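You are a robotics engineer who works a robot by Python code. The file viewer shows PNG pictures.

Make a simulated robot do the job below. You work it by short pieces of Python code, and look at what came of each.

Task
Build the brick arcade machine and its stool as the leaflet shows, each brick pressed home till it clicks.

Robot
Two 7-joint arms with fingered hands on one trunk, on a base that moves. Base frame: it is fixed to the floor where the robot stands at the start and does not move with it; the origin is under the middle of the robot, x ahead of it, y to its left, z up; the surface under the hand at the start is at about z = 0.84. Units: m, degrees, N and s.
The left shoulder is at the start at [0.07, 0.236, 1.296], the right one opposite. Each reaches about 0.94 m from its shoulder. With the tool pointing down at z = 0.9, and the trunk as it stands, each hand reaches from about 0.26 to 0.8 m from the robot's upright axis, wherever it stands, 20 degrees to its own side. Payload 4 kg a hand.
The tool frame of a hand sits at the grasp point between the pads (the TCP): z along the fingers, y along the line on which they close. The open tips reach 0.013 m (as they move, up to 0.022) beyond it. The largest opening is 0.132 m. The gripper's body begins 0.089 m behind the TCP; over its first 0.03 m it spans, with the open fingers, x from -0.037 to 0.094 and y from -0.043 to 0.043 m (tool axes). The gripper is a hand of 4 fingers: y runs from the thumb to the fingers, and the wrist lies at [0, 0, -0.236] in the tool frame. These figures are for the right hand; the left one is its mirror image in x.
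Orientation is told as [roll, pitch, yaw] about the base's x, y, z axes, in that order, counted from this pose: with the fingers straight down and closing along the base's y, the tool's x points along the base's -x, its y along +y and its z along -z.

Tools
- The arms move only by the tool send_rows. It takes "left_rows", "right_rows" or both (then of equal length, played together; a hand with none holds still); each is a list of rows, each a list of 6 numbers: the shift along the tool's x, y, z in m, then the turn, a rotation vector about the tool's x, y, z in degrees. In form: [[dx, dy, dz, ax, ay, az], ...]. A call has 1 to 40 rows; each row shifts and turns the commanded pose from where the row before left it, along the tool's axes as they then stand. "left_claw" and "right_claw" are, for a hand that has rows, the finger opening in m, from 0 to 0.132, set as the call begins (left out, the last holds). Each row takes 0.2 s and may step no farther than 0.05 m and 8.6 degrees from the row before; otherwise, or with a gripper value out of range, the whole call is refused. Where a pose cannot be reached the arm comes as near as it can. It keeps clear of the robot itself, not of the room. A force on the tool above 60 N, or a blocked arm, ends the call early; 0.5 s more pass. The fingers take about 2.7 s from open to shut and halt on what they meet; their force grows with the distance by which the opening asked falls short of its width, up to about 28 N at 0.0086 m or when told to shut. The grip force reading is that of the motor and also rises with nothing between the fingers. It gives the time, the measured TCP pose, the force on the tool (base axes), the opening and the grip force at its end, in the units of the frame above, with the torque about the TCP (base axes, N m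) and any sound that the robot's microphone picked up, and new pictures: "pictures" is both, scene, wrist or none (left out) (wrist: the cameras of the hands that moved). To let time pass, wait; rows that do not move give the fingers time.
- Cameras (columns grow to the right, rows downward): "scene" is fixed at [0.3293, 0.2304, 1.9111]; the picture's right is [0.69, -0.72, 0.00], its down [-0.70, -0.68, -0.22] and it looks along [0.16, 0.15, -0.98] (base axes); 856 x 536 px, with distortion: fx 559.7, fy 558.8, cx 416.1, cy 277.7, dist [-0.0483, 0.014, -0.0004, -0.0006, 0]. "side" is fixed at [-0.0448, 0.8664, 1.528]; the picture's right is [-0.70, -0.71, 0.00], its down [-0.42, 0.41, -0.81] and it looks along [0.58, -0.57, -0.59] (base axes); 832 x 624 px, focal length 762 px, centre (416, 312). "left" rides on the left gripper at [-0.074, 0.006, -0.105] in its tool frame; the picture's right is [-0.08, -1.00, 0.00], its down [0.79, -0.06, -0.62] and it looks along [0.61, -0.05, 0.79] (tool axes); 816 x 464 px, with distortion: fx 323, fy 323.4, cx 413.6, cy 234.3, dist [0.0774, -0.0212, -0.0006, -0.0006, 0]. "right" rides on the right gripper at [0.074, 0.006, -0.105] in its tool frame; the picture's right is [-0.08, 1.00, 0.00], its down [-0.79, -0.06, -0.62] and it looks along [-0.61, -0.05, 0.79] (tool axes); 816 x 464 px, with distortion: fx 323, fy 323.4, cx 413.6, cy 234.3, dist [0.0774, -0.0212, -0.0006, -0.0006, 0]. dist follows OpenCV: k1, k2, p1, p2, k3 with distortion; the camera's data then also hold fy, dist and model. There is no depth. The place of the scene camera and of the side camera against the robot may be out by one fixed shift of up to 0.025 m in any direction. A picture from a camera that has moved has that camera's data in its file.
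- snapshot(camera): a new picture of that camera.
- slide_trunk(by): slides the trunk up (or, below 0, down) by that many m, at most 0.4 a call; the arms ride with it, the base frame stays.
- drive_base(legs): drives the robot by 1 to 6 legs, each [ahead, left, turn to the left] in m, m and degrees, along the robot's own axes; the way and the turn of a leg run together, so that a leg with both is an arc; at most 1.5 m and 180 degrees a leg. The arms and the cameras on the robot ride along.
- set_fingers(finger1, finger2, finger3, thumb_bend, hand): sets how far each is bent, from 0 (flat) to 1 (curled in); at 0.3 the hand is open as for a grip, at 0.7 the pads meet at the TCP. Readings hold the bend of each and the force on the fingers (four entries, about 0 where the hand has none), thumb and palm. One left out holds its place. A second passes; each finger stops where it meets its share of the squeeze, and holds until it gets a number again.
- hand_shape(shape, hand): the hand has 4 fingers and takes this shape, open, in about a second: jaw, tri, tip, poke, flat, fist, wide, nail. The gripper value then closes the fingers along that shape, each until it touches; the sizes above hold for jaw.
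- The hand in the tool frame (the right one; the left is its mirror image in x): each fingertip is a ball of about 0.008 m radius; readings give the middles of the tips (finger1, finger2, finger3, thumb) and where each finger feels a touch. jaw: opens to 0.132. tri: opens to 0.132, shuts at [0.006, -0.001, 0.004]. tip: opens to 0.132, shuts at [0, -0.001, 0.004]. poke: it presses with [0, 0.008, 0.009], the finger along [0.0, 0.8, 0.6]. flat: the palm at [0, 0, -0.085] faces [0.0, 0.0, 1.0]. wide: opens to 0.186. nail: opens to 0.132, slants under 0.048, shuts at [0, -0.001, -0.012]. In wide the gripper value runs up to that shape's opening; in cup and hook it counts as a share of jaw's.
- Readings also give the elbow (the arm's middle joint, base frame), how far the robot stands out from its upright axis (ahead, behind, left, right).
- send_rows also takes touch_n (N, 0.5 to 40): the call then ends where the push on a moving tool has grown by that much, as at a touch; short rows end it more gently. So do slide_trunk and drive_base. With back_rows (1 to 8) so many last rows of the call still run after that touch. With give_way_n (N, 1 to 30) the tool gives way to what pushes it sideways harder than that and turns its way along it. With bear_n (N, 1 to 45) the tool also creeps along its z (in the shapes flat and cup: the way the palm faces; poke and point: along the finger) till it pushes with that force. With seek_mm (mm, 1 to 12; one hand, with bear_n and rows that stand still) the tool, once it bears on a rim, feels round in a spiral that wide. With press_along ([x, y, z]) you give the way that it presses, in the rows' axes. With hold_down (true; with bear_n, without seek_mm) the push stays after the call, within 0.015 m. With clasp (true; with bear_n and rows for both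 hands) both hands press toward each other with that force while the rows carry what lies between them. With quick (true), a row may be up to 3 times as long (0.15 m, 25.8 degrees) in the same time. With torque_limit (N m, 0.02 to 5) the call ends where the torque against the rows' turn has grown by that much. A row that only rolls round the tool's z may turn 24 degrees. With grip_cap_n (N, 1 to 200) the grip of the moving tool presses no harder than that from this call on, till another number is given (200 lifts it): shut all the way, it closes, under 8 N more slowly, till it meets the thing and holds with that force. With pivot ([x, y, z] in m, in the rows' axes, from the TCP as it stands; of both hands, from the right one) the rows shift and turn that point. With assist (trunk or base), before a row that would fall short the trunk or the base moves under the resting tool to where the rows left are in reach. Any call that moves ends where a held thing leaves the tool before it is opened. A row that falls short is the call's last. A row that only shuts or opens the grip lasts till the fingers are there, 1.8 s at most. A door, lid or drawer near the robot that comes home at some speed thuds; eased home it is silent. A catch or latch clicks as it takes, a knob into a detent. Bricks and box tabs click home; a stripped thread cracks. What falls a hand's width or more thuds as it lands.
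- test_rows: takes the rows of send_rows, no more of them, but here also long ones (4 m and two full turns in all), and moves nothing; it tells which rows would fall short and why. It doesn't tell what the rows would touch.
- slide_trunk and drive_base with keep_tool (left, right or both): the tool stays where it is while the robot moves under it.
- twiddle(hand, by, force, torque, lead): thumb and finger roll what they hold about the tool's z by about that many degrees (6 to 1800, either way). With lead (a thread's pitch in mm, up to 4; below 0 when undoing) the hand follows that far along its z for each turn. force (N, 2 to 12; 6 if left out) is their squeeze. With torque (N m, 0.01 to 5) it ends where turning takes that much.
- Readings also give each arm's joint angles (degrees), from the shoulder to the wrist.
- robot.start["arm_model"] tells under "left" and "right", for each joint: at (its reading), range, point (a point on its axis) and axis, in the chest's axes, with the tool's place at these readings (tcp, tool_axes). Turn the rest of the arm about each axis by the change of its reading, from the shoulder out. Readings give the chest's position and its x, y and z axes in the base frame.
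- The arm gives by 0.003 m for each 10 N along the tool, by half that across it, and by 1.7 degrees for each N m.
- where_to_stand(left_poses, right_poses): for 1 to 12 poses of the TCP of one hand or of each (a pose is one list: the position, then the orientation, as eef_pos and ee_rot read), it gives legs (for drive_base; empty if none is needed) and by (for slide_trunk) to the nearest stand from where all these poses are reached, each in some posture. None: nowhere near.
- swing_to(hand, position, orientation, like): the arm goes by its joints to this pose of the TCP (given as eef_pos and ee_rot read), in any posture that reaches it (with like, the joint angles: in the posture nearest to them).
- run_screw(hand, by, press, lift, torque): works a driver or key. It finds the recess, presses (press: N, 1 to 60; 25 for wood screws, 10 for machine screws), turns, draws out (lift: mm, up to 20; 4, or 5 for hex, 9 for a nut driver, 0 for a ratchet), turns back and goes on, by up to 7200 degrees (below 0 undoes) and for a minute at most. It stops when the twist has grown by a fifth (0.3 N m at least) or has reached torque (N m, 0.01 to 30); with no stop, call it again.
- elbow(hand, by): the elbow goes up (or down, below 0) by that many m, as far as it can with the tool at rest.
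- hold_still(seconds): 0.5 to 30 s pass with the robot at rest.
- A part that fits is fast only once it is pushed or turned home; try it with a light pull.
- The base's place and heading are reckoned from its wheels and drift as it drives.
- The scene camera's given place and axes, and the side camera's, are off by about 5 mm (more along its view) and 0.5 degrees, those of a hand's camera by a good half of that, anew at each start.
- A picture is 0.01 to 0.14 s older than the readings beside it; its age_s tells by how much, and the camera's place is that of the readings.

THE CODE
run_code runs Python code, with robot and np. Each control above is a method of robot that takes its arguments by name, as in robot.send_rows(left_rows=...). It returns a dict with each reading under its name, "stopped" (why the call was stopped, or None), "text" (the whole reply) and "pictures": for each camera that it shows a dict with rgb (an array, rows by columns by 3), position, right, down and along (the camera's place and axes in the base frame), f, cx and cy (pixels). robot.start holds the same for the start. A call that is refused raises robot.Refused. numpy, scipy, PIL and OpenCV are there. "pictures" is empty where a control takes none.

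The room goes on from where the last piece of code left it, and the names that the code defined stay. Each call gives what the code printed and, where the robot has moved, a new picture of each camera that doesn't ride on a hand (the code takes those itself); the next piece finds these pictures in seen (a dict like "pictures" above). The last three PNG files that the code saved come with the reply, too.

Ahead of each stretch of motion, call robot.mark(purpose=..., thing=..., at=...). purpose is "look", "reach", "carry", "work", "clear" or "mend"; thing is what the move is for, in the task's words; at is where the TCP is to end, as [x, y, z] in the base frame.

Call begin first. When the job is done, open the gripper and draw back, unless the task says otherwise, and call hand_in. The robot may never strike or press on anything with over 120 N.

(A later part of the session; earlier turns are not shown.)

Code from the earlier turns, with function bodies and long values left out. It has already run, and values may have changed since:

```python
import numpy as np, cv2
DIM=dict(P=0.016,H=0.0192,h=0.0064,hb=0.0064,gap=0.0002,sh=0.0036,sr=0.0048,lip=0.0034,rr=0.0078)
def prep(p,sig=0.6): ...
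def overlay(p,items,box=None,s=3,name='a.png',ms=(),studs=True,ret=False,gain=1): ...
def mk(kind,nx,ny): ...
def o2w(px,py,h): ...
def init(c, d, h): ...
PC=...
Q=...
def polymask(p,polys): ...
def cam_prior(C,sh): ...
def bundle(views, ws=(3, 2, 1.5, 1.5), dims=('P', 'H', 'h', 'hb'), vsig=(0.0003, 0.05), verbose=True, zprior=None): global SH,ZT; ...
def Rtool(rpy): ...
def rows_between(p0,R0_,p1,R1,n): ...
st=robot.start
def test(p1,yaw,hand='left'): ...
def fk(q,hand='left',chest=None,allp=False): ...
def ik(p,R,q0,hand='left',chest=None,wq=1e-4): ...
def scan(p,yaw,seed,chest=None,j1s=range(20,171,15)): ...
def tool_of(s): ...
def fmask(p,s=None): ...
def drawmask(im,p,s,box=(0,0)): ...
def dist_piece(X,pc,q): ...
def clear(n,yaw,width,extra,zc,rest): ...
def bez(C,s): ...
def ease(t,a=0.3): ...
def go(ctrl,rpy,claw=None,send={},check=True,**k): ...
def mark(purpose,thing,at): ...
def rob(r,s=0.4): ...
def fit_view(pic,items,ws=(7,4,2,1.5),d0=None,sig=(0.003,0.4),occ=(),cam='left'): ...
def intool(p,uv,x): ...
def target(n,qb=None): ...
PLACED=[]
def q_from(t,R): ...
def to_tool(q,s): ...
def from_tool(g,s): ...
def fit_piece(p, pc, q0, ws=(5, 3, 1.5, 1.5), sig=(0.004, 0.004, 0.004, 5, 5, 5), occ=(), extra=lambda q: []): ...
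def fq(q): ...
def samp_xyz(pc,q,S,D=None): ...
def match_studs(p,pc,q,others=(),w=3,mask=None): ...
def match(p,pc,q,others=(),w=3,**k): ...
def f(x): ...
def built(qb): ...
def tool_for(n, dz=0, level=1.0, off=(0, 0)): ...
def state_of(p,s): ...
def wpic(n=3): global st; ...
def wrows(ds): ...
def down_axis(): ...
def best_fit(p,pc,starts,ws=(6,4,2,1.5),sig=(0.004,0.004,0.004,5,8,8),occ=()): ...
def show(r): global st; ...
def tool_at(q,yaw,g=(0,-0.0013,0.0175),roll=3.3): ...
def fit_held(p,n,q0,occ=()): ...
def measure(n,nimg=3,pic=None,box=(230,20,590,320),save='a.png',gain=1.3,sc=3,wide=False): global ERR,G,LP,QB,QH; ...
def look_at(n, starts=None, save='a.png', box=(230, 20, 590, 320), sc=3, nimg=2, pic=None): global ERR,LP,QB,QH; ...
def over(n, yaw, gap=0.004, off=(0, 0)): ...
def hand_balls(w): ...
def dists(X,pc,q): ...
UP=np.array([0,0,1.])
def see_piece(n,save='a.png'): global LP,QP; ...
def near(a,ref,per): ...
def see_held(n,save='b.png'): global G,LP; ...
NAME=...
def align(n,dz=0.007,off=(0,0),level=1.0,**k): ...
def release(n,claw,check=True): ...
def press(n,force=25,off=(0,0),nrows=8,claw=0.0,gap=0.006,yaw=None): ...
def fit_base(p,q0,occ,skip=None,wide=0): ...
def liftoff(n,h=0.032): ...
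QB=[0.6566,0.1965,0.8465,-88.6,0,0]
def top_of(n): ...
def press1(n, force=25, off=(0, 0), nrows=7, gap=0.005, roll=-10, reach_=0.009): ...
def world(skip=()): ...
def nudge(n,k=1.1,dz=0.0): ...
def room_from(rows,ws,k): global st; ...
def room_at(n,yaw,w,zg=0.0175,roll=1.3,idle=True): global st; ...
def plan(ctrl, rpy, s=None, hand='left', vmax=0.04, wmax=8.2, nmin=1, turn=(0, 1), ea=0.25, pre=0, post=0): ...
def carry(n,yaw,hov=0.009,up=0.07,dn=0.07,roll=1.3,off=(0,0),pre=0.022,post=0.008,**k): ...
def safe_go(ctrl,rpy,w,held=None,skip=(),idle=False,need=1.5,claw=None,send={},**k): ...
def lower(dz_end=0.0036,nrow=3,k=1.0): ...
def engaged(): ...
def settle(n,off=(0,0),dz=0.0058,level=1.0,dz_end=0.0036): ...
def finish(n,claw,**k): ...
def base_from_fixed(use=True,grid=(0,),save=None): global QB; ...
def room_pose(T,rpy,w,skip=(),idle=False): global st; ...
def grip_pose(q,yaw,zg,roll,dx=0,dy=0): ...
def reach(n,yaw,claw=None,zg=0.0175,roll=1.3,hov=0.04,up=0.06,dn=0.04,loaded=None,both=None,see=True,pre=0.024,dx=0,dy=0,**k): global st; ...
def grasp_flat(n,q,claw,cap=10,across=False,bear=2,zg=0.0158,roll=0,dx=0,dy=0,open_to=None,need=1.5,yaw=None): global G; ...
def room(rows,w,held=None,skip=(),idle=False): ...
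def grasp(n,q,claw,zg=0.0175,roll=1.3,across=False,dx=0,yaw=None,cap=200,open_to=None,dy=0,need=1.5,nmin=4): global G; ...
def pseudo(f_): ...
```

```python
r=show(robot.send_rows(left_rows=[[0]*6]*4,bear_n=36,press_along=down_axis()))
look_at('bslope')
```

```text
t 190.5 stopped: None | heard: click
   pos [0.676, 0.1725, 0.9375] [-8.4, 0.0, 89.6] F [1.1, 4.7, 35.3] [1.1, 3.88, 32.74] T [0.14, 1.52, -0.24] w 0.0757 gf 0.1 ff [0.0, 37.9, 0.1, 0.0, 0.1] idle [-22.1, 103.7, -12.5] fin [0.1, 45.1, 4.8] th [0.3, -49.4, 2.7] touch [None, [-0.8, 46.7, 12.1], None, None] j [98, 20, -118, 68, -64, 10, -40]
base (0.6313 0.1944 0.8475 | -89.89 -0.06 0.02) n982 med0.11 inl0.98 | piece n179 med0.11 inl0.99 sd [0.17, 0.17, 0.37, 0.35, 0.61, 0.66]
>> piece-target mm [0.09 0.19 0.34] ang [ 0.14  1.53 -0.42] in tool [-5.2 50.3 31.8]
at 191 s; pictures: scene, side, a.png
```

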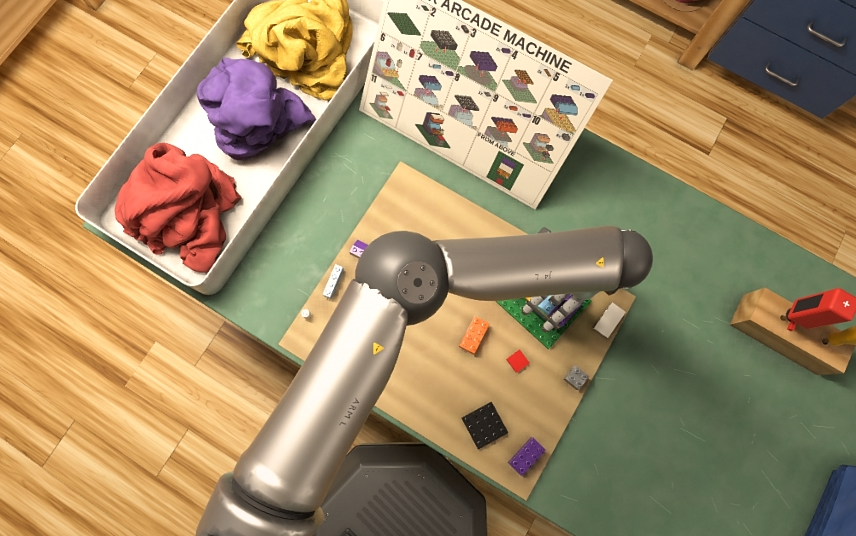

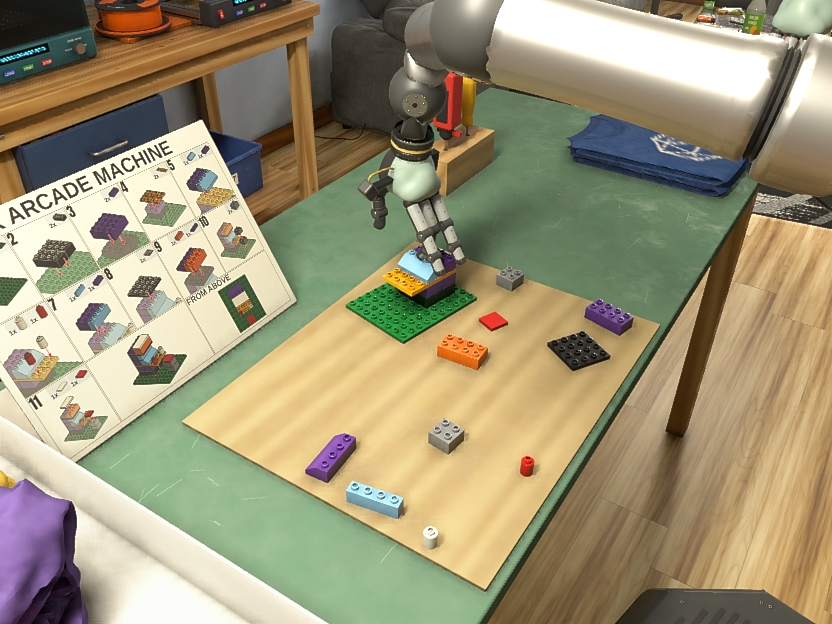

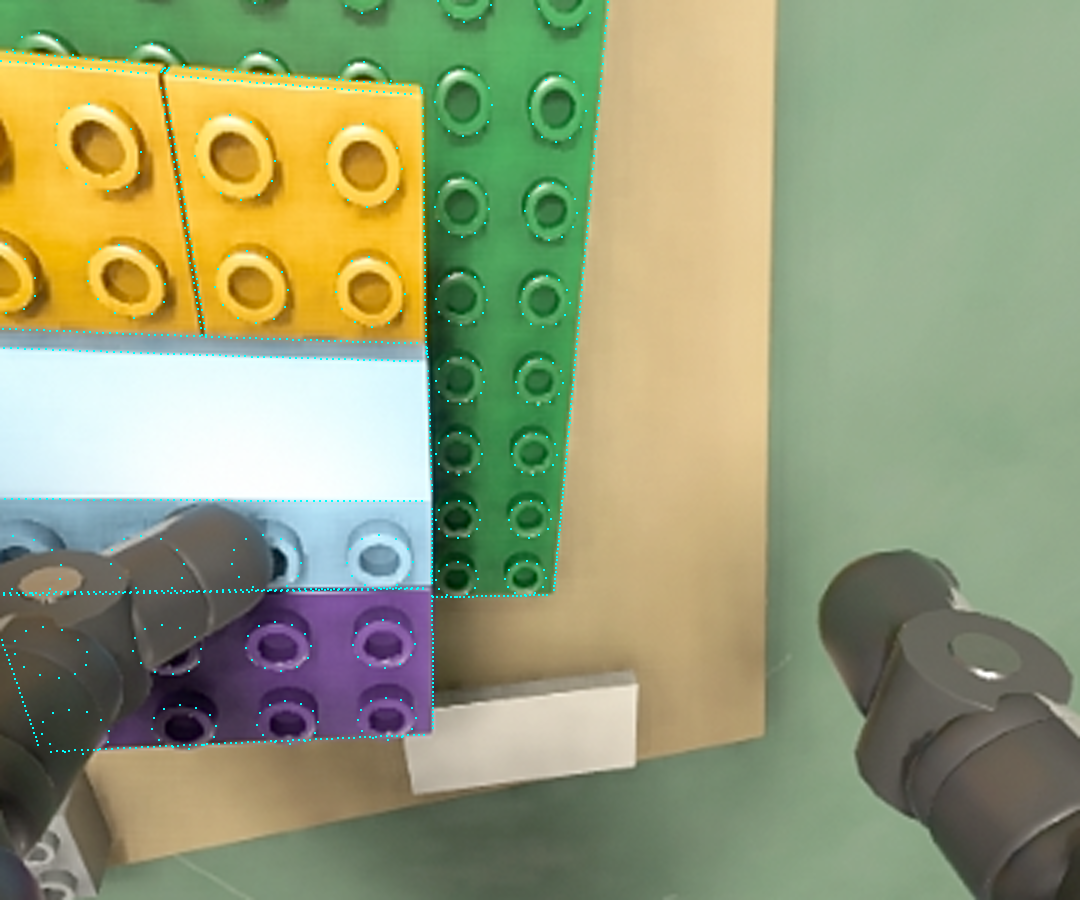

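```python
PLACED.append('bslope')
for n_ in ('red','white'):
    t=target(n_,QB); R=Rtool([4,0,90]); T=np.array(t[:3])+UP*0.0195
    print(n_,np.round(t[:3],4),room_pose(T,[4,0,90],0.010,idle=True),room_pose(T,[4,0,90],0.03,idle=True),'| pick',room_pose(*grip_pose(Q[n_],90,0.0195,4),0.03,skip=(n_,),idle=True))
liftoff('bslope',0.036)
q=reach('red',90,claw=0.030,zg=0.0195,roll=4,up=0.03,dn=0.06,pre=0.0)
base_from_fixed()
```

```text
red [0.6553 0.2185 0.8987] [(2.6, 'yelA', 'ball3'), (7.1, 'yelB', 'ball0')] [(3.4, 'yelA', 'ball0'), (3.4, 'yelB', 'ball0')] | pick [(39.6, 'greyA', 'ball5'), (104.9, 'white', 'ball12')]
white [0.6073 0.2184 0.8987] [(0.8, 'yelB', 'ball3'), (4.9, 'yelA', 'ball3')] [(0.1, 'yelA', 'ball3'), (0.1, 'yelB', 'ball3')] | pick [(6.2, 'blue', 'ball4'), (86.6, 'pslope', 'ball5')]
t 191.8 stopped: None | 
   pos [0.6758, 0.1731, 0.9544] [-10.2, 0.1, 89.7] F [1.2, 0.4, 0.7]  T [-0.04, 0.03, 0.0] w 0.0834 gf 0.1 ff [0.1, 0.0, 0.0, 0.0, 0.0] idle [-22.1, 103.7, -12.5] fin [0.4, 49.1, 4.7] th [0.3, -49.4, 2.7] touch  j [101, 22, -117, 73, -64, 8, -37]
room after row 3 [(25.3, 'bslope', 'row0.2', 'ball0'), (34.7, 'purC', 'row0.2', 'ball0')]
t 196.1 stopped: None | 
   pos [0.29, 0.3364, 0.9024] [4.1, -0.1, 90.0] F [-0.1, -0.1, 0.0]  T [-0.01, 0.02, -0.02] w 0.0306 gf 0.1 ff [0.0, 0.0, 0.0, 0.0, 0.0] idle [-24.0, 103.0, -11.4] fin [0.1, 22.6, 5.3] th [0.0, -24.1, 3.4] touch  j [103, 77, -125, 139, -75, -11, -30]
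   rows 16 err mm [-0.4 -0.6 -3.4]
piece red (0.2908 0.3363 0.8476 | -90.00 -0.01 0.02) moved mm [ 1.3 -0.7  1.2] yaw -0.00 {'n': 71, 'med': 0.08, 'inl': 0.97, 'sd': array([0.09, 0.57, 1.07, 0.01, 0.15, 0.15])}
   scene (0.6225 0.1917 0.8468 | -91.52) 222 0.96 0.12
   side (0.6221 0.1920 0.8468 | -91.66) 127 0.94 0.11
   work moved mm [-8.8 -2.6] deg -1.6
at 196 s; pictures: scene, side, a.png
```

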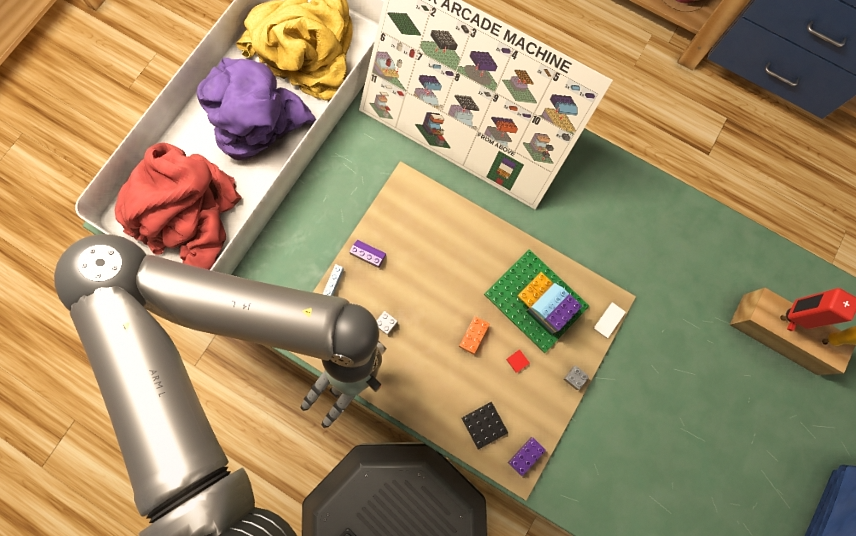

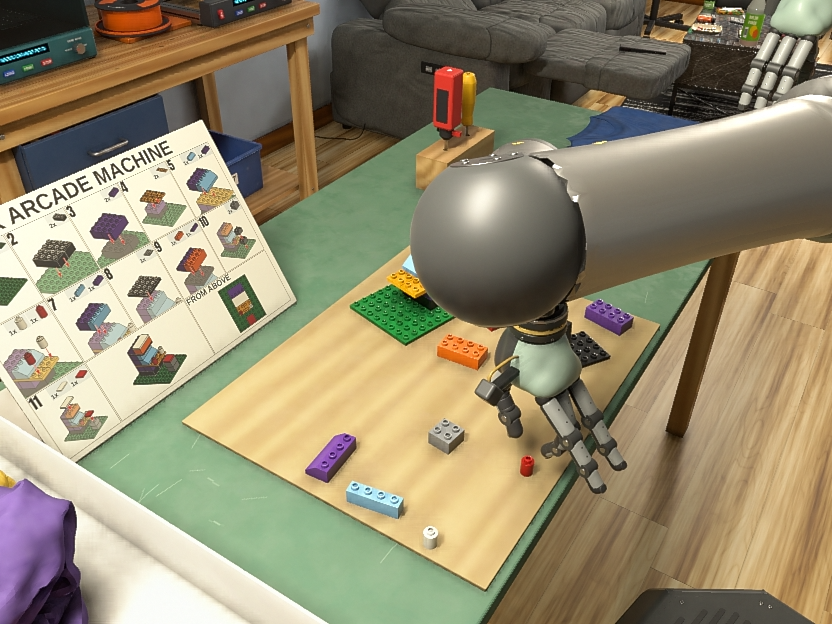

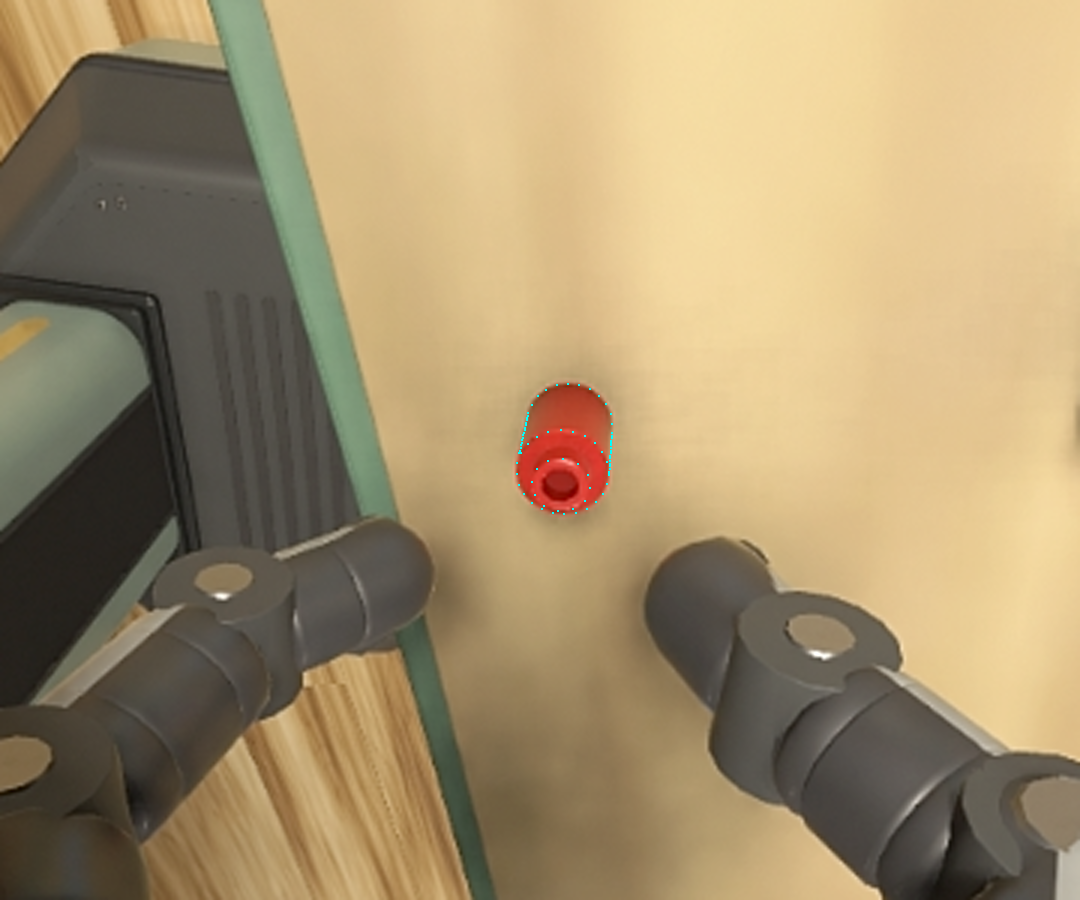

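```python
grasp('red',q,0.0,zg=0.0195,roll=4,yaw=90,cap=12,dy=-0.0013)
```

```text
room [(40.5, 'greyA', 'row4.0', 'ball5'), (106.4, 'white', 'row4.0', 'ball12')]
t 197.2 stopped: None | 
   pos [0.289, 0.3367, 0.8669] [4.1, -0.1, 89.9] F [0.3, 0.9, 0.2]  T [-0.01, 0.01, -0.01] w 0.0306 gf 0.1 ff [0.1, 0.0, 0.0, 0.0, 0.0] idle [-24.0, 103.0, -11.4] fin [0.1, 22.6, 5.3] th [0.0, -24.1, 3.4] touch  j [97, 75, -126, 135, -69, -16, -34]
   rows 4 err mm [-1.4  0.4 -0.2]
t 198.9 stopped: None | 
   pos [0.2892, 0.3367, 0.8674] [4.1, -0.1, 89.9] F [0.0, -0.8, 0.1] [0.04, 0.13, 0.06] T [-0.04, 0.01, 0.04] w 0.0134 gf 12.2 ff [0.1, 10.5, 0.1, 0.1, 10.5] idle [-22.9, 94.5, -6.4] fin [0.2, 13.3, 4.4] th [-0.3, -15.4, 2.7] touch [None, [0.1, 8.3, 3.9], None, [0.7, -8.0, 3.3]] j [97, 75, -126, 135, -69, -16, -34]
held (0.2894 0.3362 0.8485 | -90.06 -0.62 0.35) {'n': 44, 'med': 0.15, 'inl': 0.98, 'sd': array([0.19, 0.81, 1.4 , 0.01, 1.07, 0.76])} in tool [-0.9 -1.5 19.3]
at 199 s; pictures: scene, side, b.png
```

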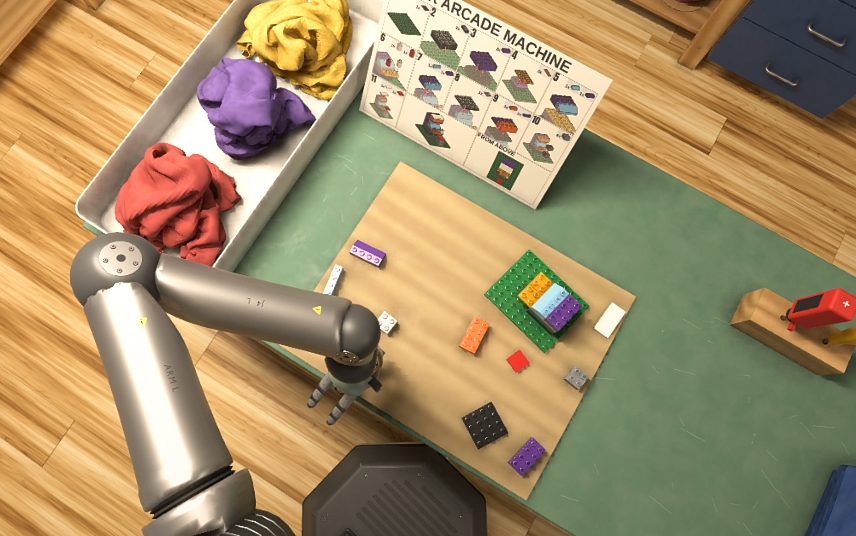

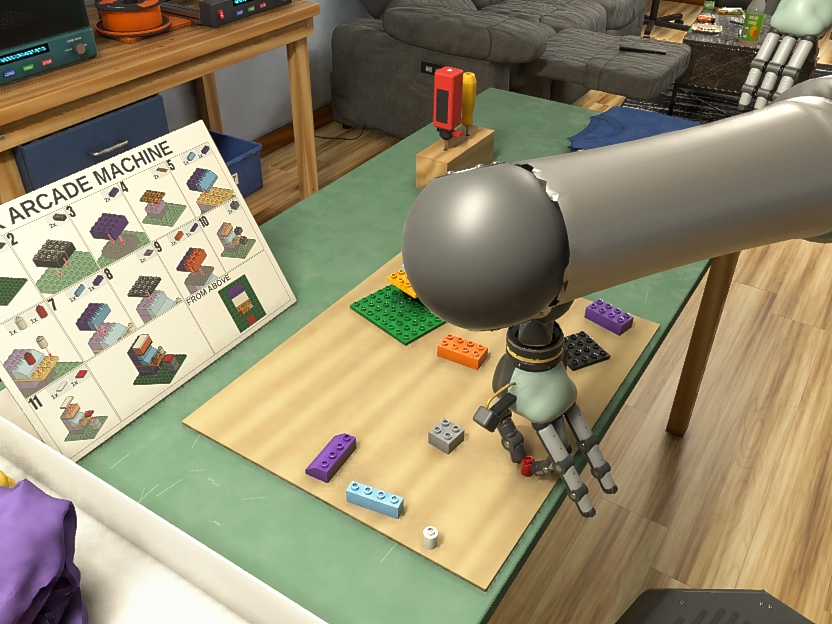

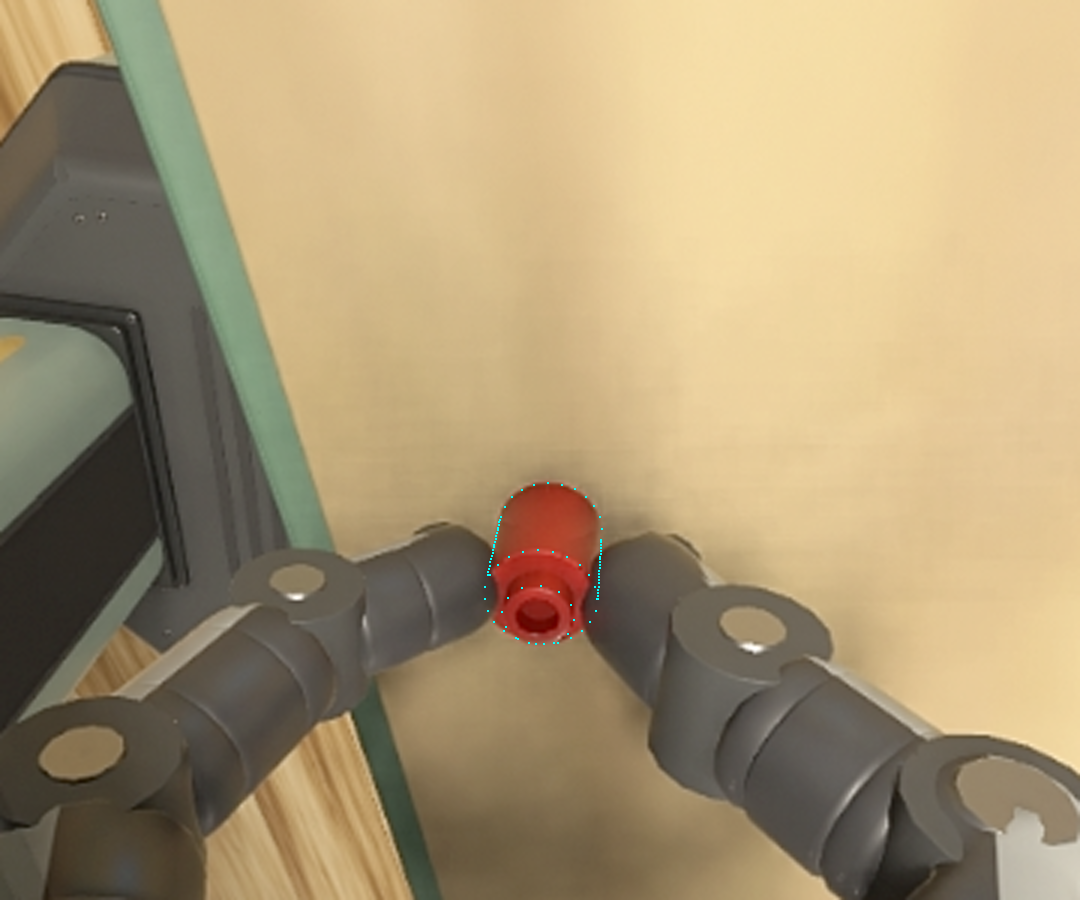

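```python
_fit_held0=fit_held
ZFIX=[None]
def fit_held(p,n,q0,occ=()):
    if PC[n]['kind']!='round' or ZFIX[0] is None: return _fit_held0(p,n,q0,occ)
    q0=np.array(q0,float); best=None
    for it in range(3):
        g=to_tool(list(q0),st); dz=g[0][2]-ZFIX[0]; q0[2]+=dz
        q_,i,m=best_fit(p,PC[n],[q0],ws=(5,3,1.5,1.5) if it==0 else (2,1.5),sig=(0.004,0.004,0.0003,0.01,4,4),occ=occ); q0=np.array(q_)
    return q_,i
ZFIX[0]=0.0195; see_held('red',None)
carry('red',89,hov=0.009,up=0.09,dn=0.07,roll=4,pre=0.028)
```

```text
held (0.2894 0.3360 0.8483 | -90.06 -0.58 0.39) {'n': 44, 'med': 0.15, 'inl': 0.98, 'sd': array([0.18, 0.33, 0.29, 0.01, 0.92, 0.75])} in tool [-0.7 -1.5 19.5]
room [(4.7, 'yelA', 'row16.0', 'ball22'), (13.2, 'yelB', 'row16.0', 'ball0')]
t 202.7 stopped: None | 
   pos [0.6512, 0.2147, 0.9265] [3.5, -0.1, 89.0] F [1.1, 0.7, -1.0]  T [0.0, 0.0, 0.0] w 0.0134 gf 12.0 ff [0.0, 10.2, 0.1, 0.0, 10.2] idle [-22.9, 78.2, 3.2] fin [0.2, 13.3, 4.4] th [-0.3, -15.4, 2.7] touch [None, [0.2, 8.6, 3.9], None, [-0.9, -8.4, 2.7]] j [98, 18, -122, 59, -71, 24, -49]
   rows 16 err mm [ 3.2  0.4 -0.5]
base (0.6221 0.1928 0.8462 | -91.60 -0.19 -0.01) n1351 med0.12 inl0.96 | held n46 med0.14 inl1.00 sd [0.18, 0.34, 0.29, 0.01, 0.91, 0.71]
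>> held-target mm [2.12 0.25 9.11] yaw 0.53 tilt [-0.51 -0.13] | in tool mm [-1.  -1.5 19.5]
at 203 s; pictures: scene, side, a.png
```

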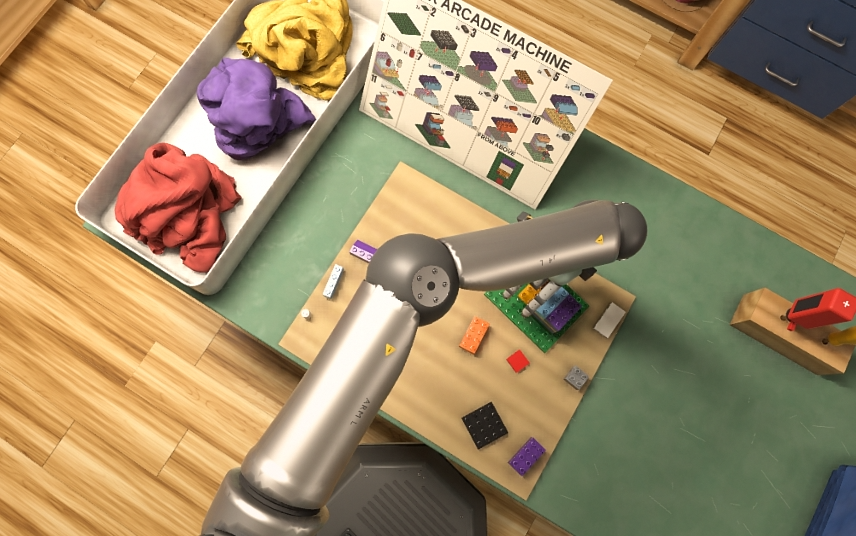

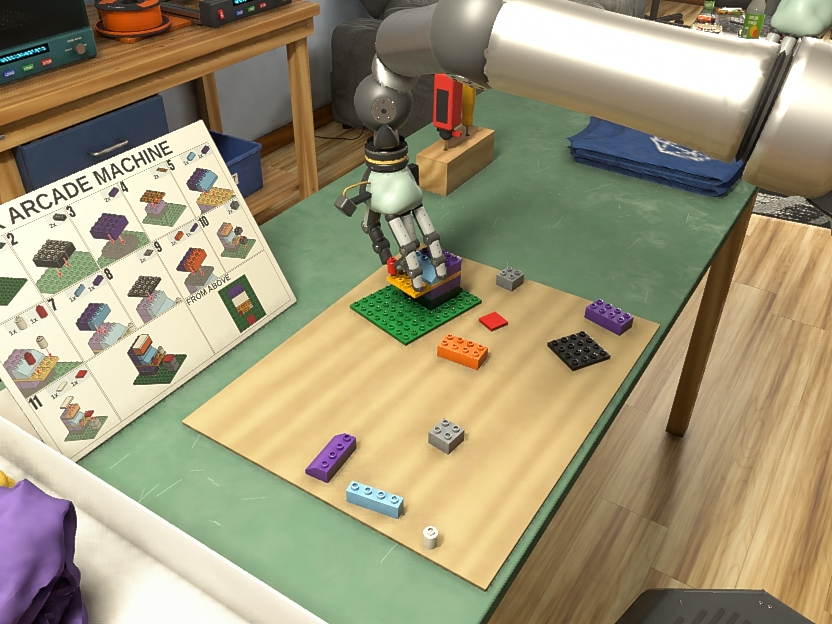

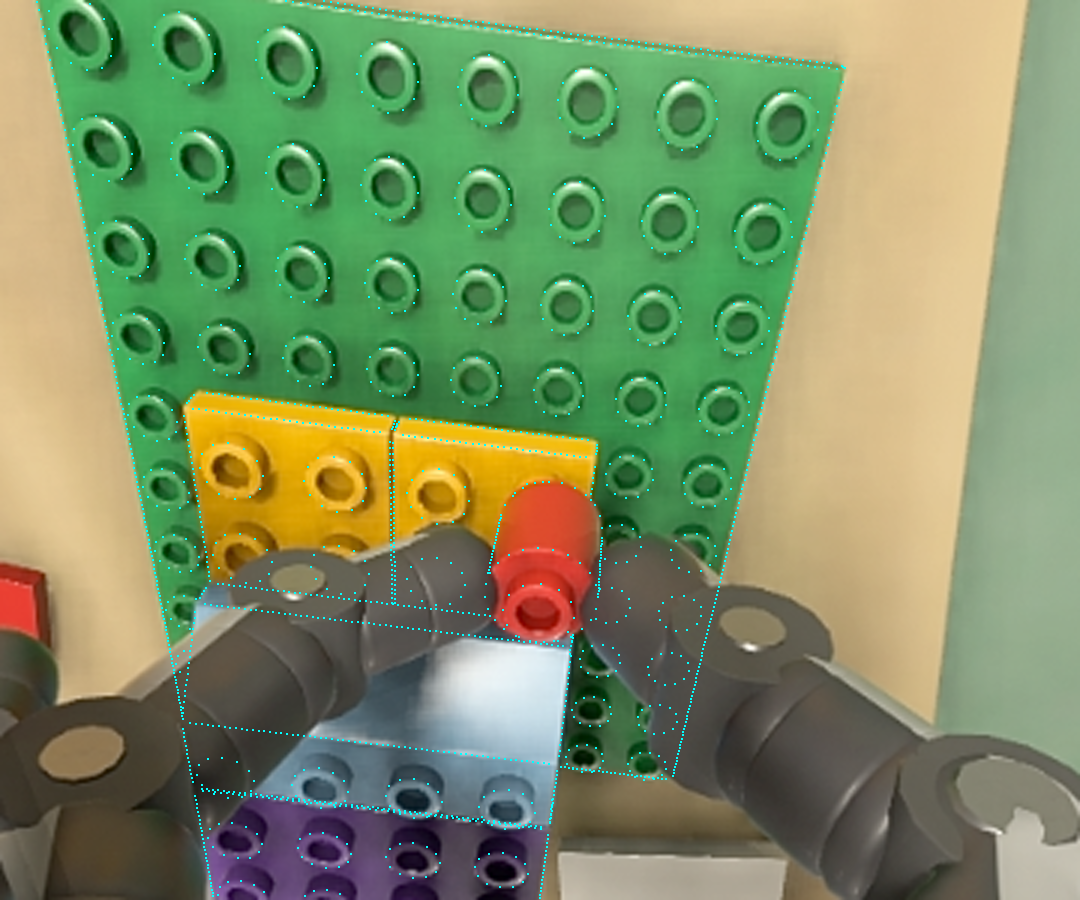

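```python
e=ERR.copy(); show(robot.send_rows(left_rows=wrows([[-e[0]*0.55,-e[1]*0.55,-0.001],[-e[0]*0.45,-e[1]*0.45,-0.0015],[0,0,0.0055-e[2]+0.0025]]))); measure('red',save=None)
lower(0.0032,nrow=2); measure('red')
```

```text
t 203.8 stopped: None | 
   pos [0.6484, 0.216, 0.9225] [3.7, 0.0, 88.9] F [0.2, 0.6, 0.1]  T [0.0, 0.01, -0.01] w 0.0134 gf 11.7 ff [0.0, 10.2, 0.1, 0.0, 10.2] idle [-22.9, 78.2, 3.2] fin [0.2, 13.3, 4.4] th [-0.3, -15.4, 2.7] touch [None, [-0.5, 8.2, 4.3], None, [-0.8, -8.1, 3.0]] j [98, 18, -122, 59, -70, 23, -49]
base (0.6239 0.1909 0.8472 | -91.51 -0.18 -0.08) n1360 med0.13 inl0.96 | held n46 med0.10 inl0.96 sd [0.18, 0.33, 0.29, 0.01, 0.91, 0.71]
>> held-target mm [-0.02  0.64  4.78] yaw 0.55 tilt [-0.29 -0.02] | in tool mm [-1.1 -1.5 19.5]
t 204.5 stopped: None | 
   pos [0.6465, 0.2136, 0.9213] [3.7, -0.1, 89.0] F [0.4, 1.5, 2.5]  T [-0.01, -0.01, 0.01] w 0.0134 gf 12.2 ff [0.1, 10.7, 0.0, 0.0, 10.5] idle [-22.9, 78.2, 3.2] fin [0.2, 13.3, 4.4] th [-0.3, -15.4, 2.7] touch [None, [-0.3, 7.6, 3.7], None, [0.0, -7.3, 3.6]] j [98, 18, -122, 60, -70, 23, -49]
base (0.6239 0.1921 0.8462 | -91.61 -0.11 -0.08) n1366 med0.13 inl0.96 | held n44 med0.17 inl0.95 sd [0.18, 0.34, 0.3, 0.01, 0.92, 0.74]
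>> held-target mm [-0.64  0.12  4.35] yaw 0.57 tilt [ 0.64 -0.64] | in tool mm [-1.4 -1.5 19.5]
at 205 s; pictures: scene, side, a.png
```

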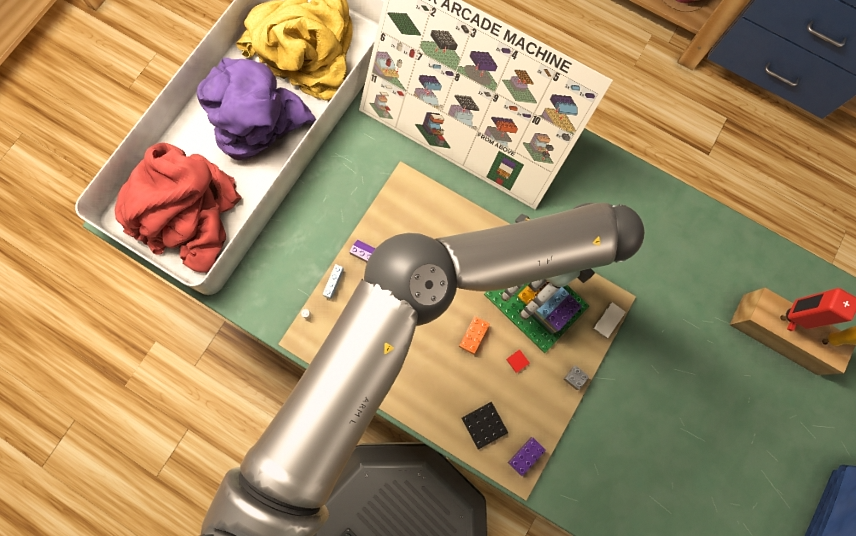

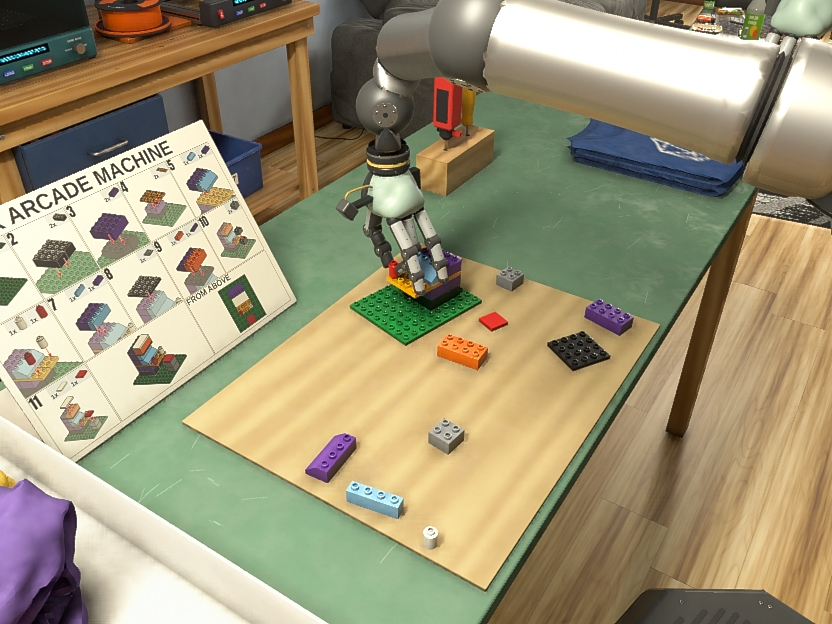

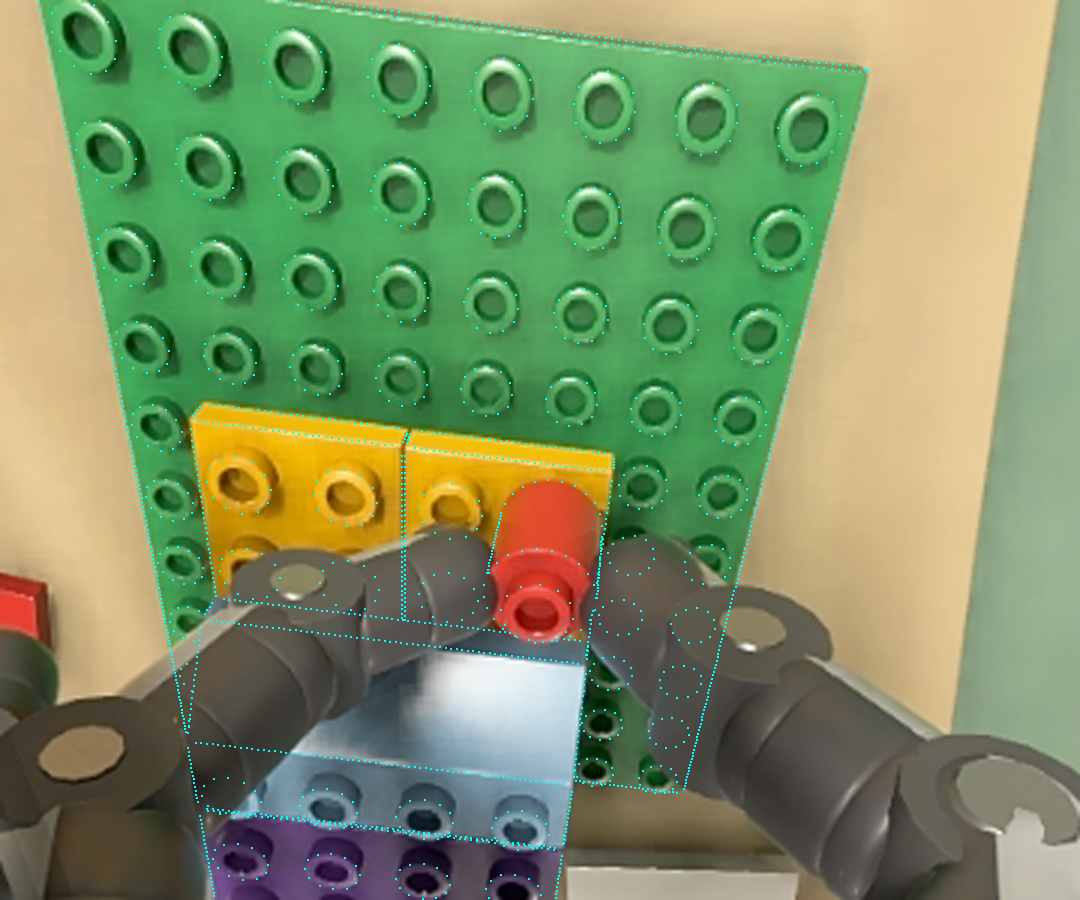

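```python
nudge('red',k=1.0,dz=0.0)
```

```text
t 205.6 stopped: None | 
   pos [0.6489, 0.2136, 0.9223] [3.7, -0.1, 88.9] F [0.1, 0.1, 0.7]  T [0.0, 0.02, 0.01] w 0.0134 gf 12.0 ff [0.0, 10.7, 0.0, 0.0, 10.4] idle [-22.9, 78.2, 3.2] fin [0.2, 13.3, 4.4] th [-0.3, -15.4, 2.7] touch [None, [0.2, 7.8, 4.5], None, [-1.0, -7.9, 3.2]] j [97, 18, -122, 59, -70, 23, -49]
base (0.6238 0.1919 0.8470 | -91.52 -0.14 -0.02) n1365 med0.13 inl0.95 | held n47 med0.12 inl0.87 sd [0.16, 0.34, 0.3, 0.01, 0.99, 0.72]
>> held-target mm [0.04 0.06 3.51] yaw 0.52 tilt [ 2.05 -0.15] | in tool mm [-1.6 -1.3 19.5]
at 206 s; pictures: scene, side
```

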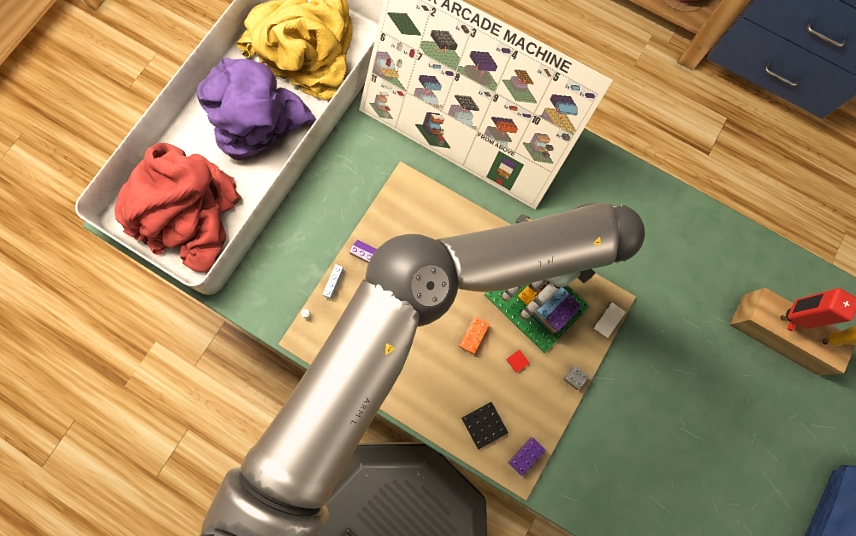

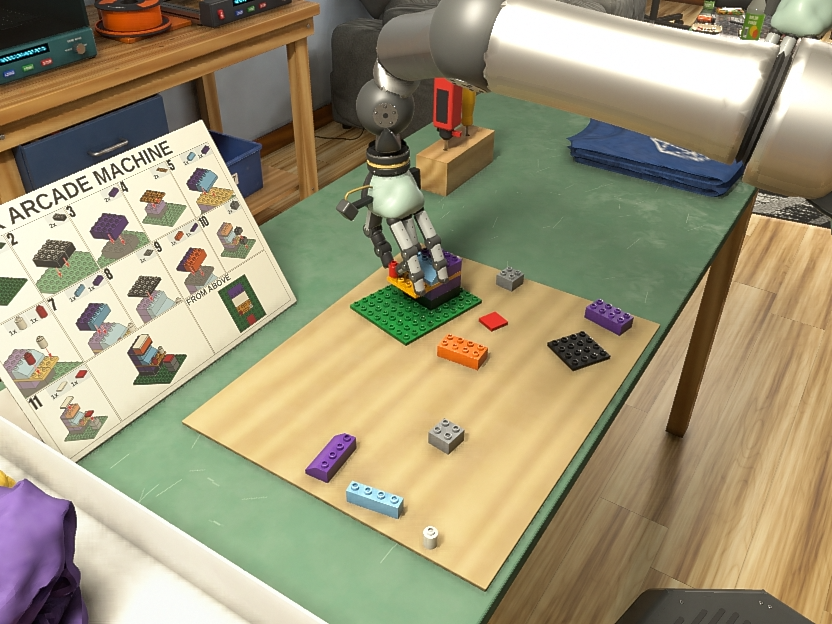

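```python
mark('work',NAME['red'],np.array(st['left_eef_pos'])-UP*0.0035)
r=show(robot.send_rows(left_rows=wrows([[0,0.0004,0]])+[[0]*6]*5,bear_n=7,press_along=down_axis())); measure('red')
```

```text
t 207.0 stopped: None | heard: click
   pos [0.6485, 0.2141, 0.917] [3.5, 0.0, 89.0] F [0.8, -0.6, 6.0] [0.74, -0.39, 3.97] T [0.02, -0.02, -0.04] w 0.0135 gf 11.6 ff [0.0, 11.1, 0.1, 0.0, 12.4] idle [-22.9, 78.2, 3.2] fin [0.2, 13.3, 4.4] th [-0.3, -15.4, 2.7] touch [None, [-0.1, 8.3, 4.1], None, [-0.9, -7.3, 3.4]] j [97, 18, -122, 59, -70, 23, -49]
base (0.6224 0.1928 0.8470 | -91.69 -0.14 -0.09) n1338 med0.14 inl0.96 | held n43 med0.14 inl0.81 sd [0.18, 0.35, 0.3, 0.01, 1.03, 0.73]
>> held-target mm [ 0.08 -0.13 -0.45] yaw 0.54 tilt [ 0.93 -0.45] | in tool mm [-0.9 -1.5 19.5]
at 207 s; pictures: scene, side, a.png
```

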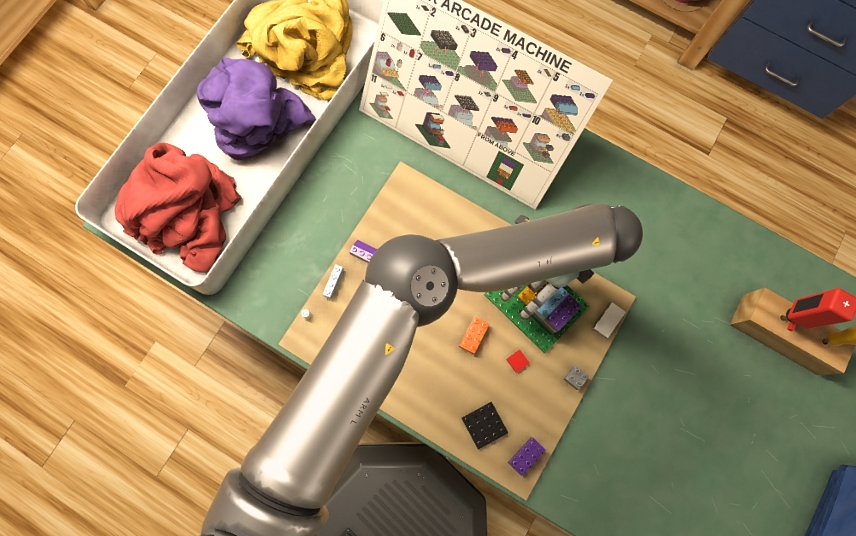

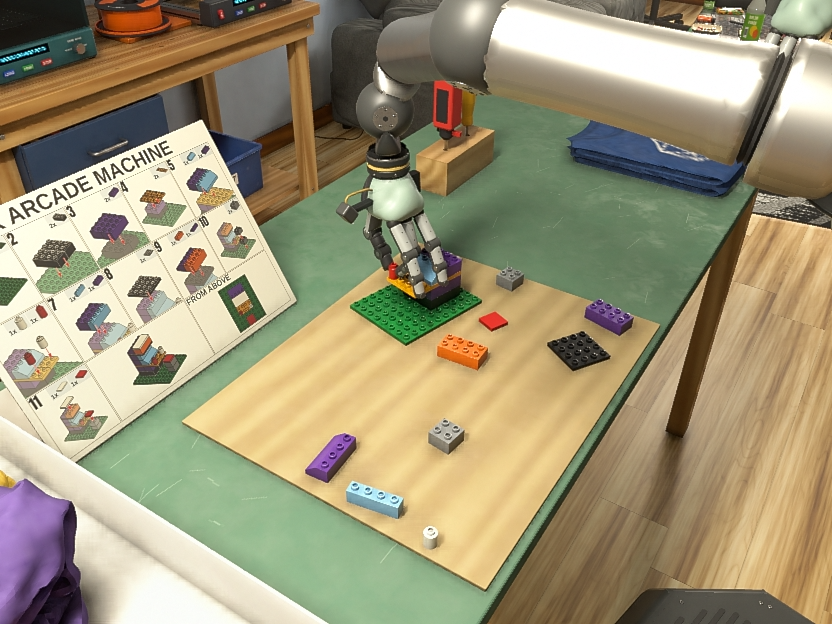

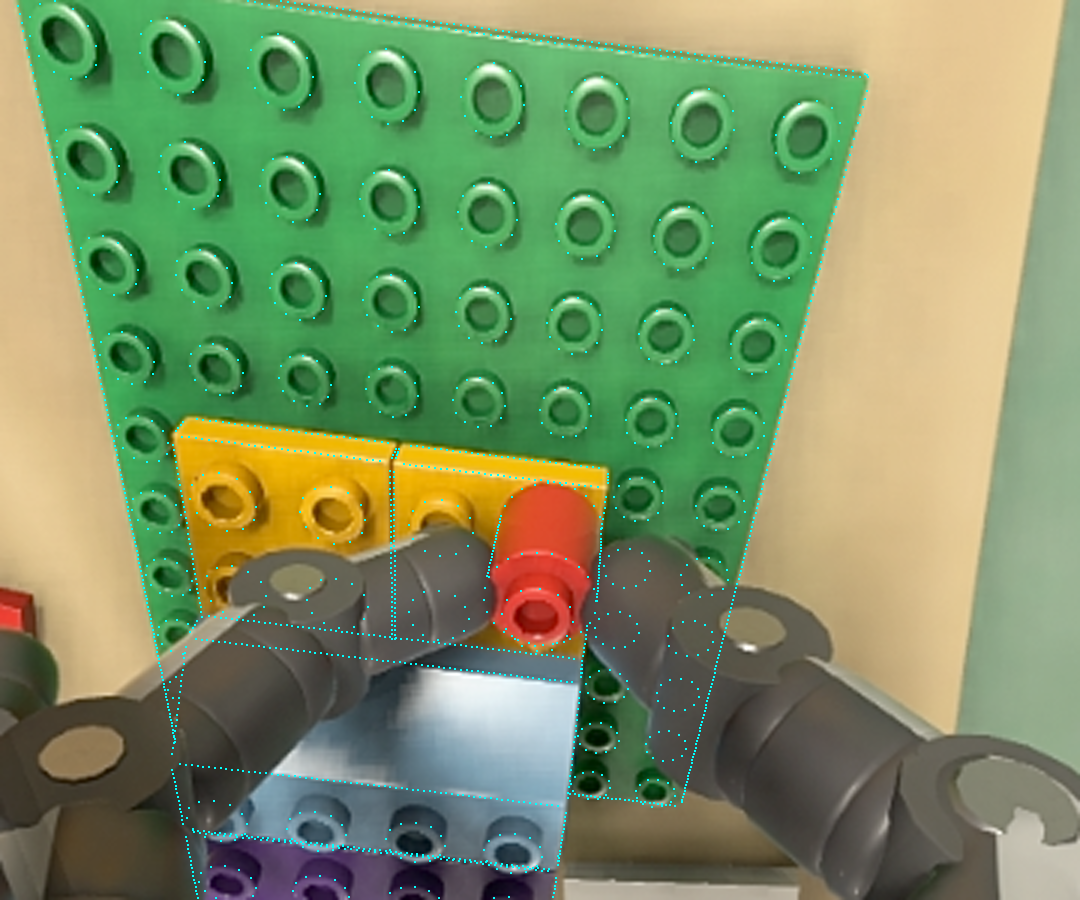

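```python
PLACED.append('red'); mark('clear',NAME['red'],np.array(st['left_eef_pos'])+UP*0.03)
show(robot.send_rows(left_rows=wrows([[0,0,0.002],[0,0,0],[0,0,0.001]]),left_claw=0.028)); look_at('red',save='b.png')
t=target('white',QB); T=np.array(t[:3])+UP*0.0195
for w in (0.013,0.024,0.028): print(w,room_pose(T,[4,0,89],w,idle=True,skip=('yelA','yelB')))
q=reach('white',89,zg=0.0195,roll=4,up=0.07,dn=0.06,pre=0.028)
base_from_fixed()
```

```text
t 208.1 stopped: None | 
   pos [0.6472, 0.2145, 0.9156] [3.7, -0.1, 89.0] F [-0.5, 0.3, -0.6]  T [0.01, -0.03, 0.0] w 0.026 gf 0.0 ff [0.0, 0.0, 0.1, 0.0, 0.0] idle [-22.7, 84.8, 0.2] fin [0.6, 20.9, 4.8] th [0.3, -21.7, 3.2] touch  j [97, 18, -122, 59, -70, 23, -49]
base (0.6223 0.1922 0.8486 | -91.58 -0.15 -0.05) n1418 med0.13 inl0.95 | piece n70 med0.16 inl0.91 sd [0.13, 0.56, 0.89, 0.01, 1.01, 0.55]
>> piece-target mm [0.08 0.11 0.22] ang [ 0.   -0.23 -0.34] in tool [ 0.1 -1.6 18.5]
0.013 [(7.9, 'red', 'ball4'), (14.9, 'bslope', 'ball3')]
0.024 [(3.7, 'red', 'ball4'), (14.8, 'bslope', 'ball4')]
0.028 [(2.5, 'red', 'ball4'), (14.7, 'bslope', 'ball4')]
room after row 3 [(16.8, 'red', 'row0.2', 'ball3'), (24.7, 'white', 'row15.0', 'ball3')]
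left hand would fall short: row 14, 15, 16 (row 14: joint 3, 5 at its end (1 is at the shoulder); short by 0.01 m and 0.0 degrees; another posture of the arm reaches the last pose; with assist the robot looks for a place from which the rows are in reach)
left fingertips at the last pose, as now bent (base frame): [[0.214, 0.513, 0.912], [0.278, 0.489, 0.902], [0.213, 0.467, 0.912], [0.319, 0.489, 0.901]]
Traceback (most recent call last):
  File "code106", line 5, in <module>
    q=reach('white',89,zg=0.0195,roll=4,up=0.07,dn=0.06,pre=0.028)
  File "code67", line 18, in reach
    if 'fall short' in t: print(t); raise RuntimeError('reach')
                                    ^^^^^^^^^^^^^^^^^^^^^^^^^^^
RuntimeError: reach
at 208 s; pictures: scene, side, b.png
```

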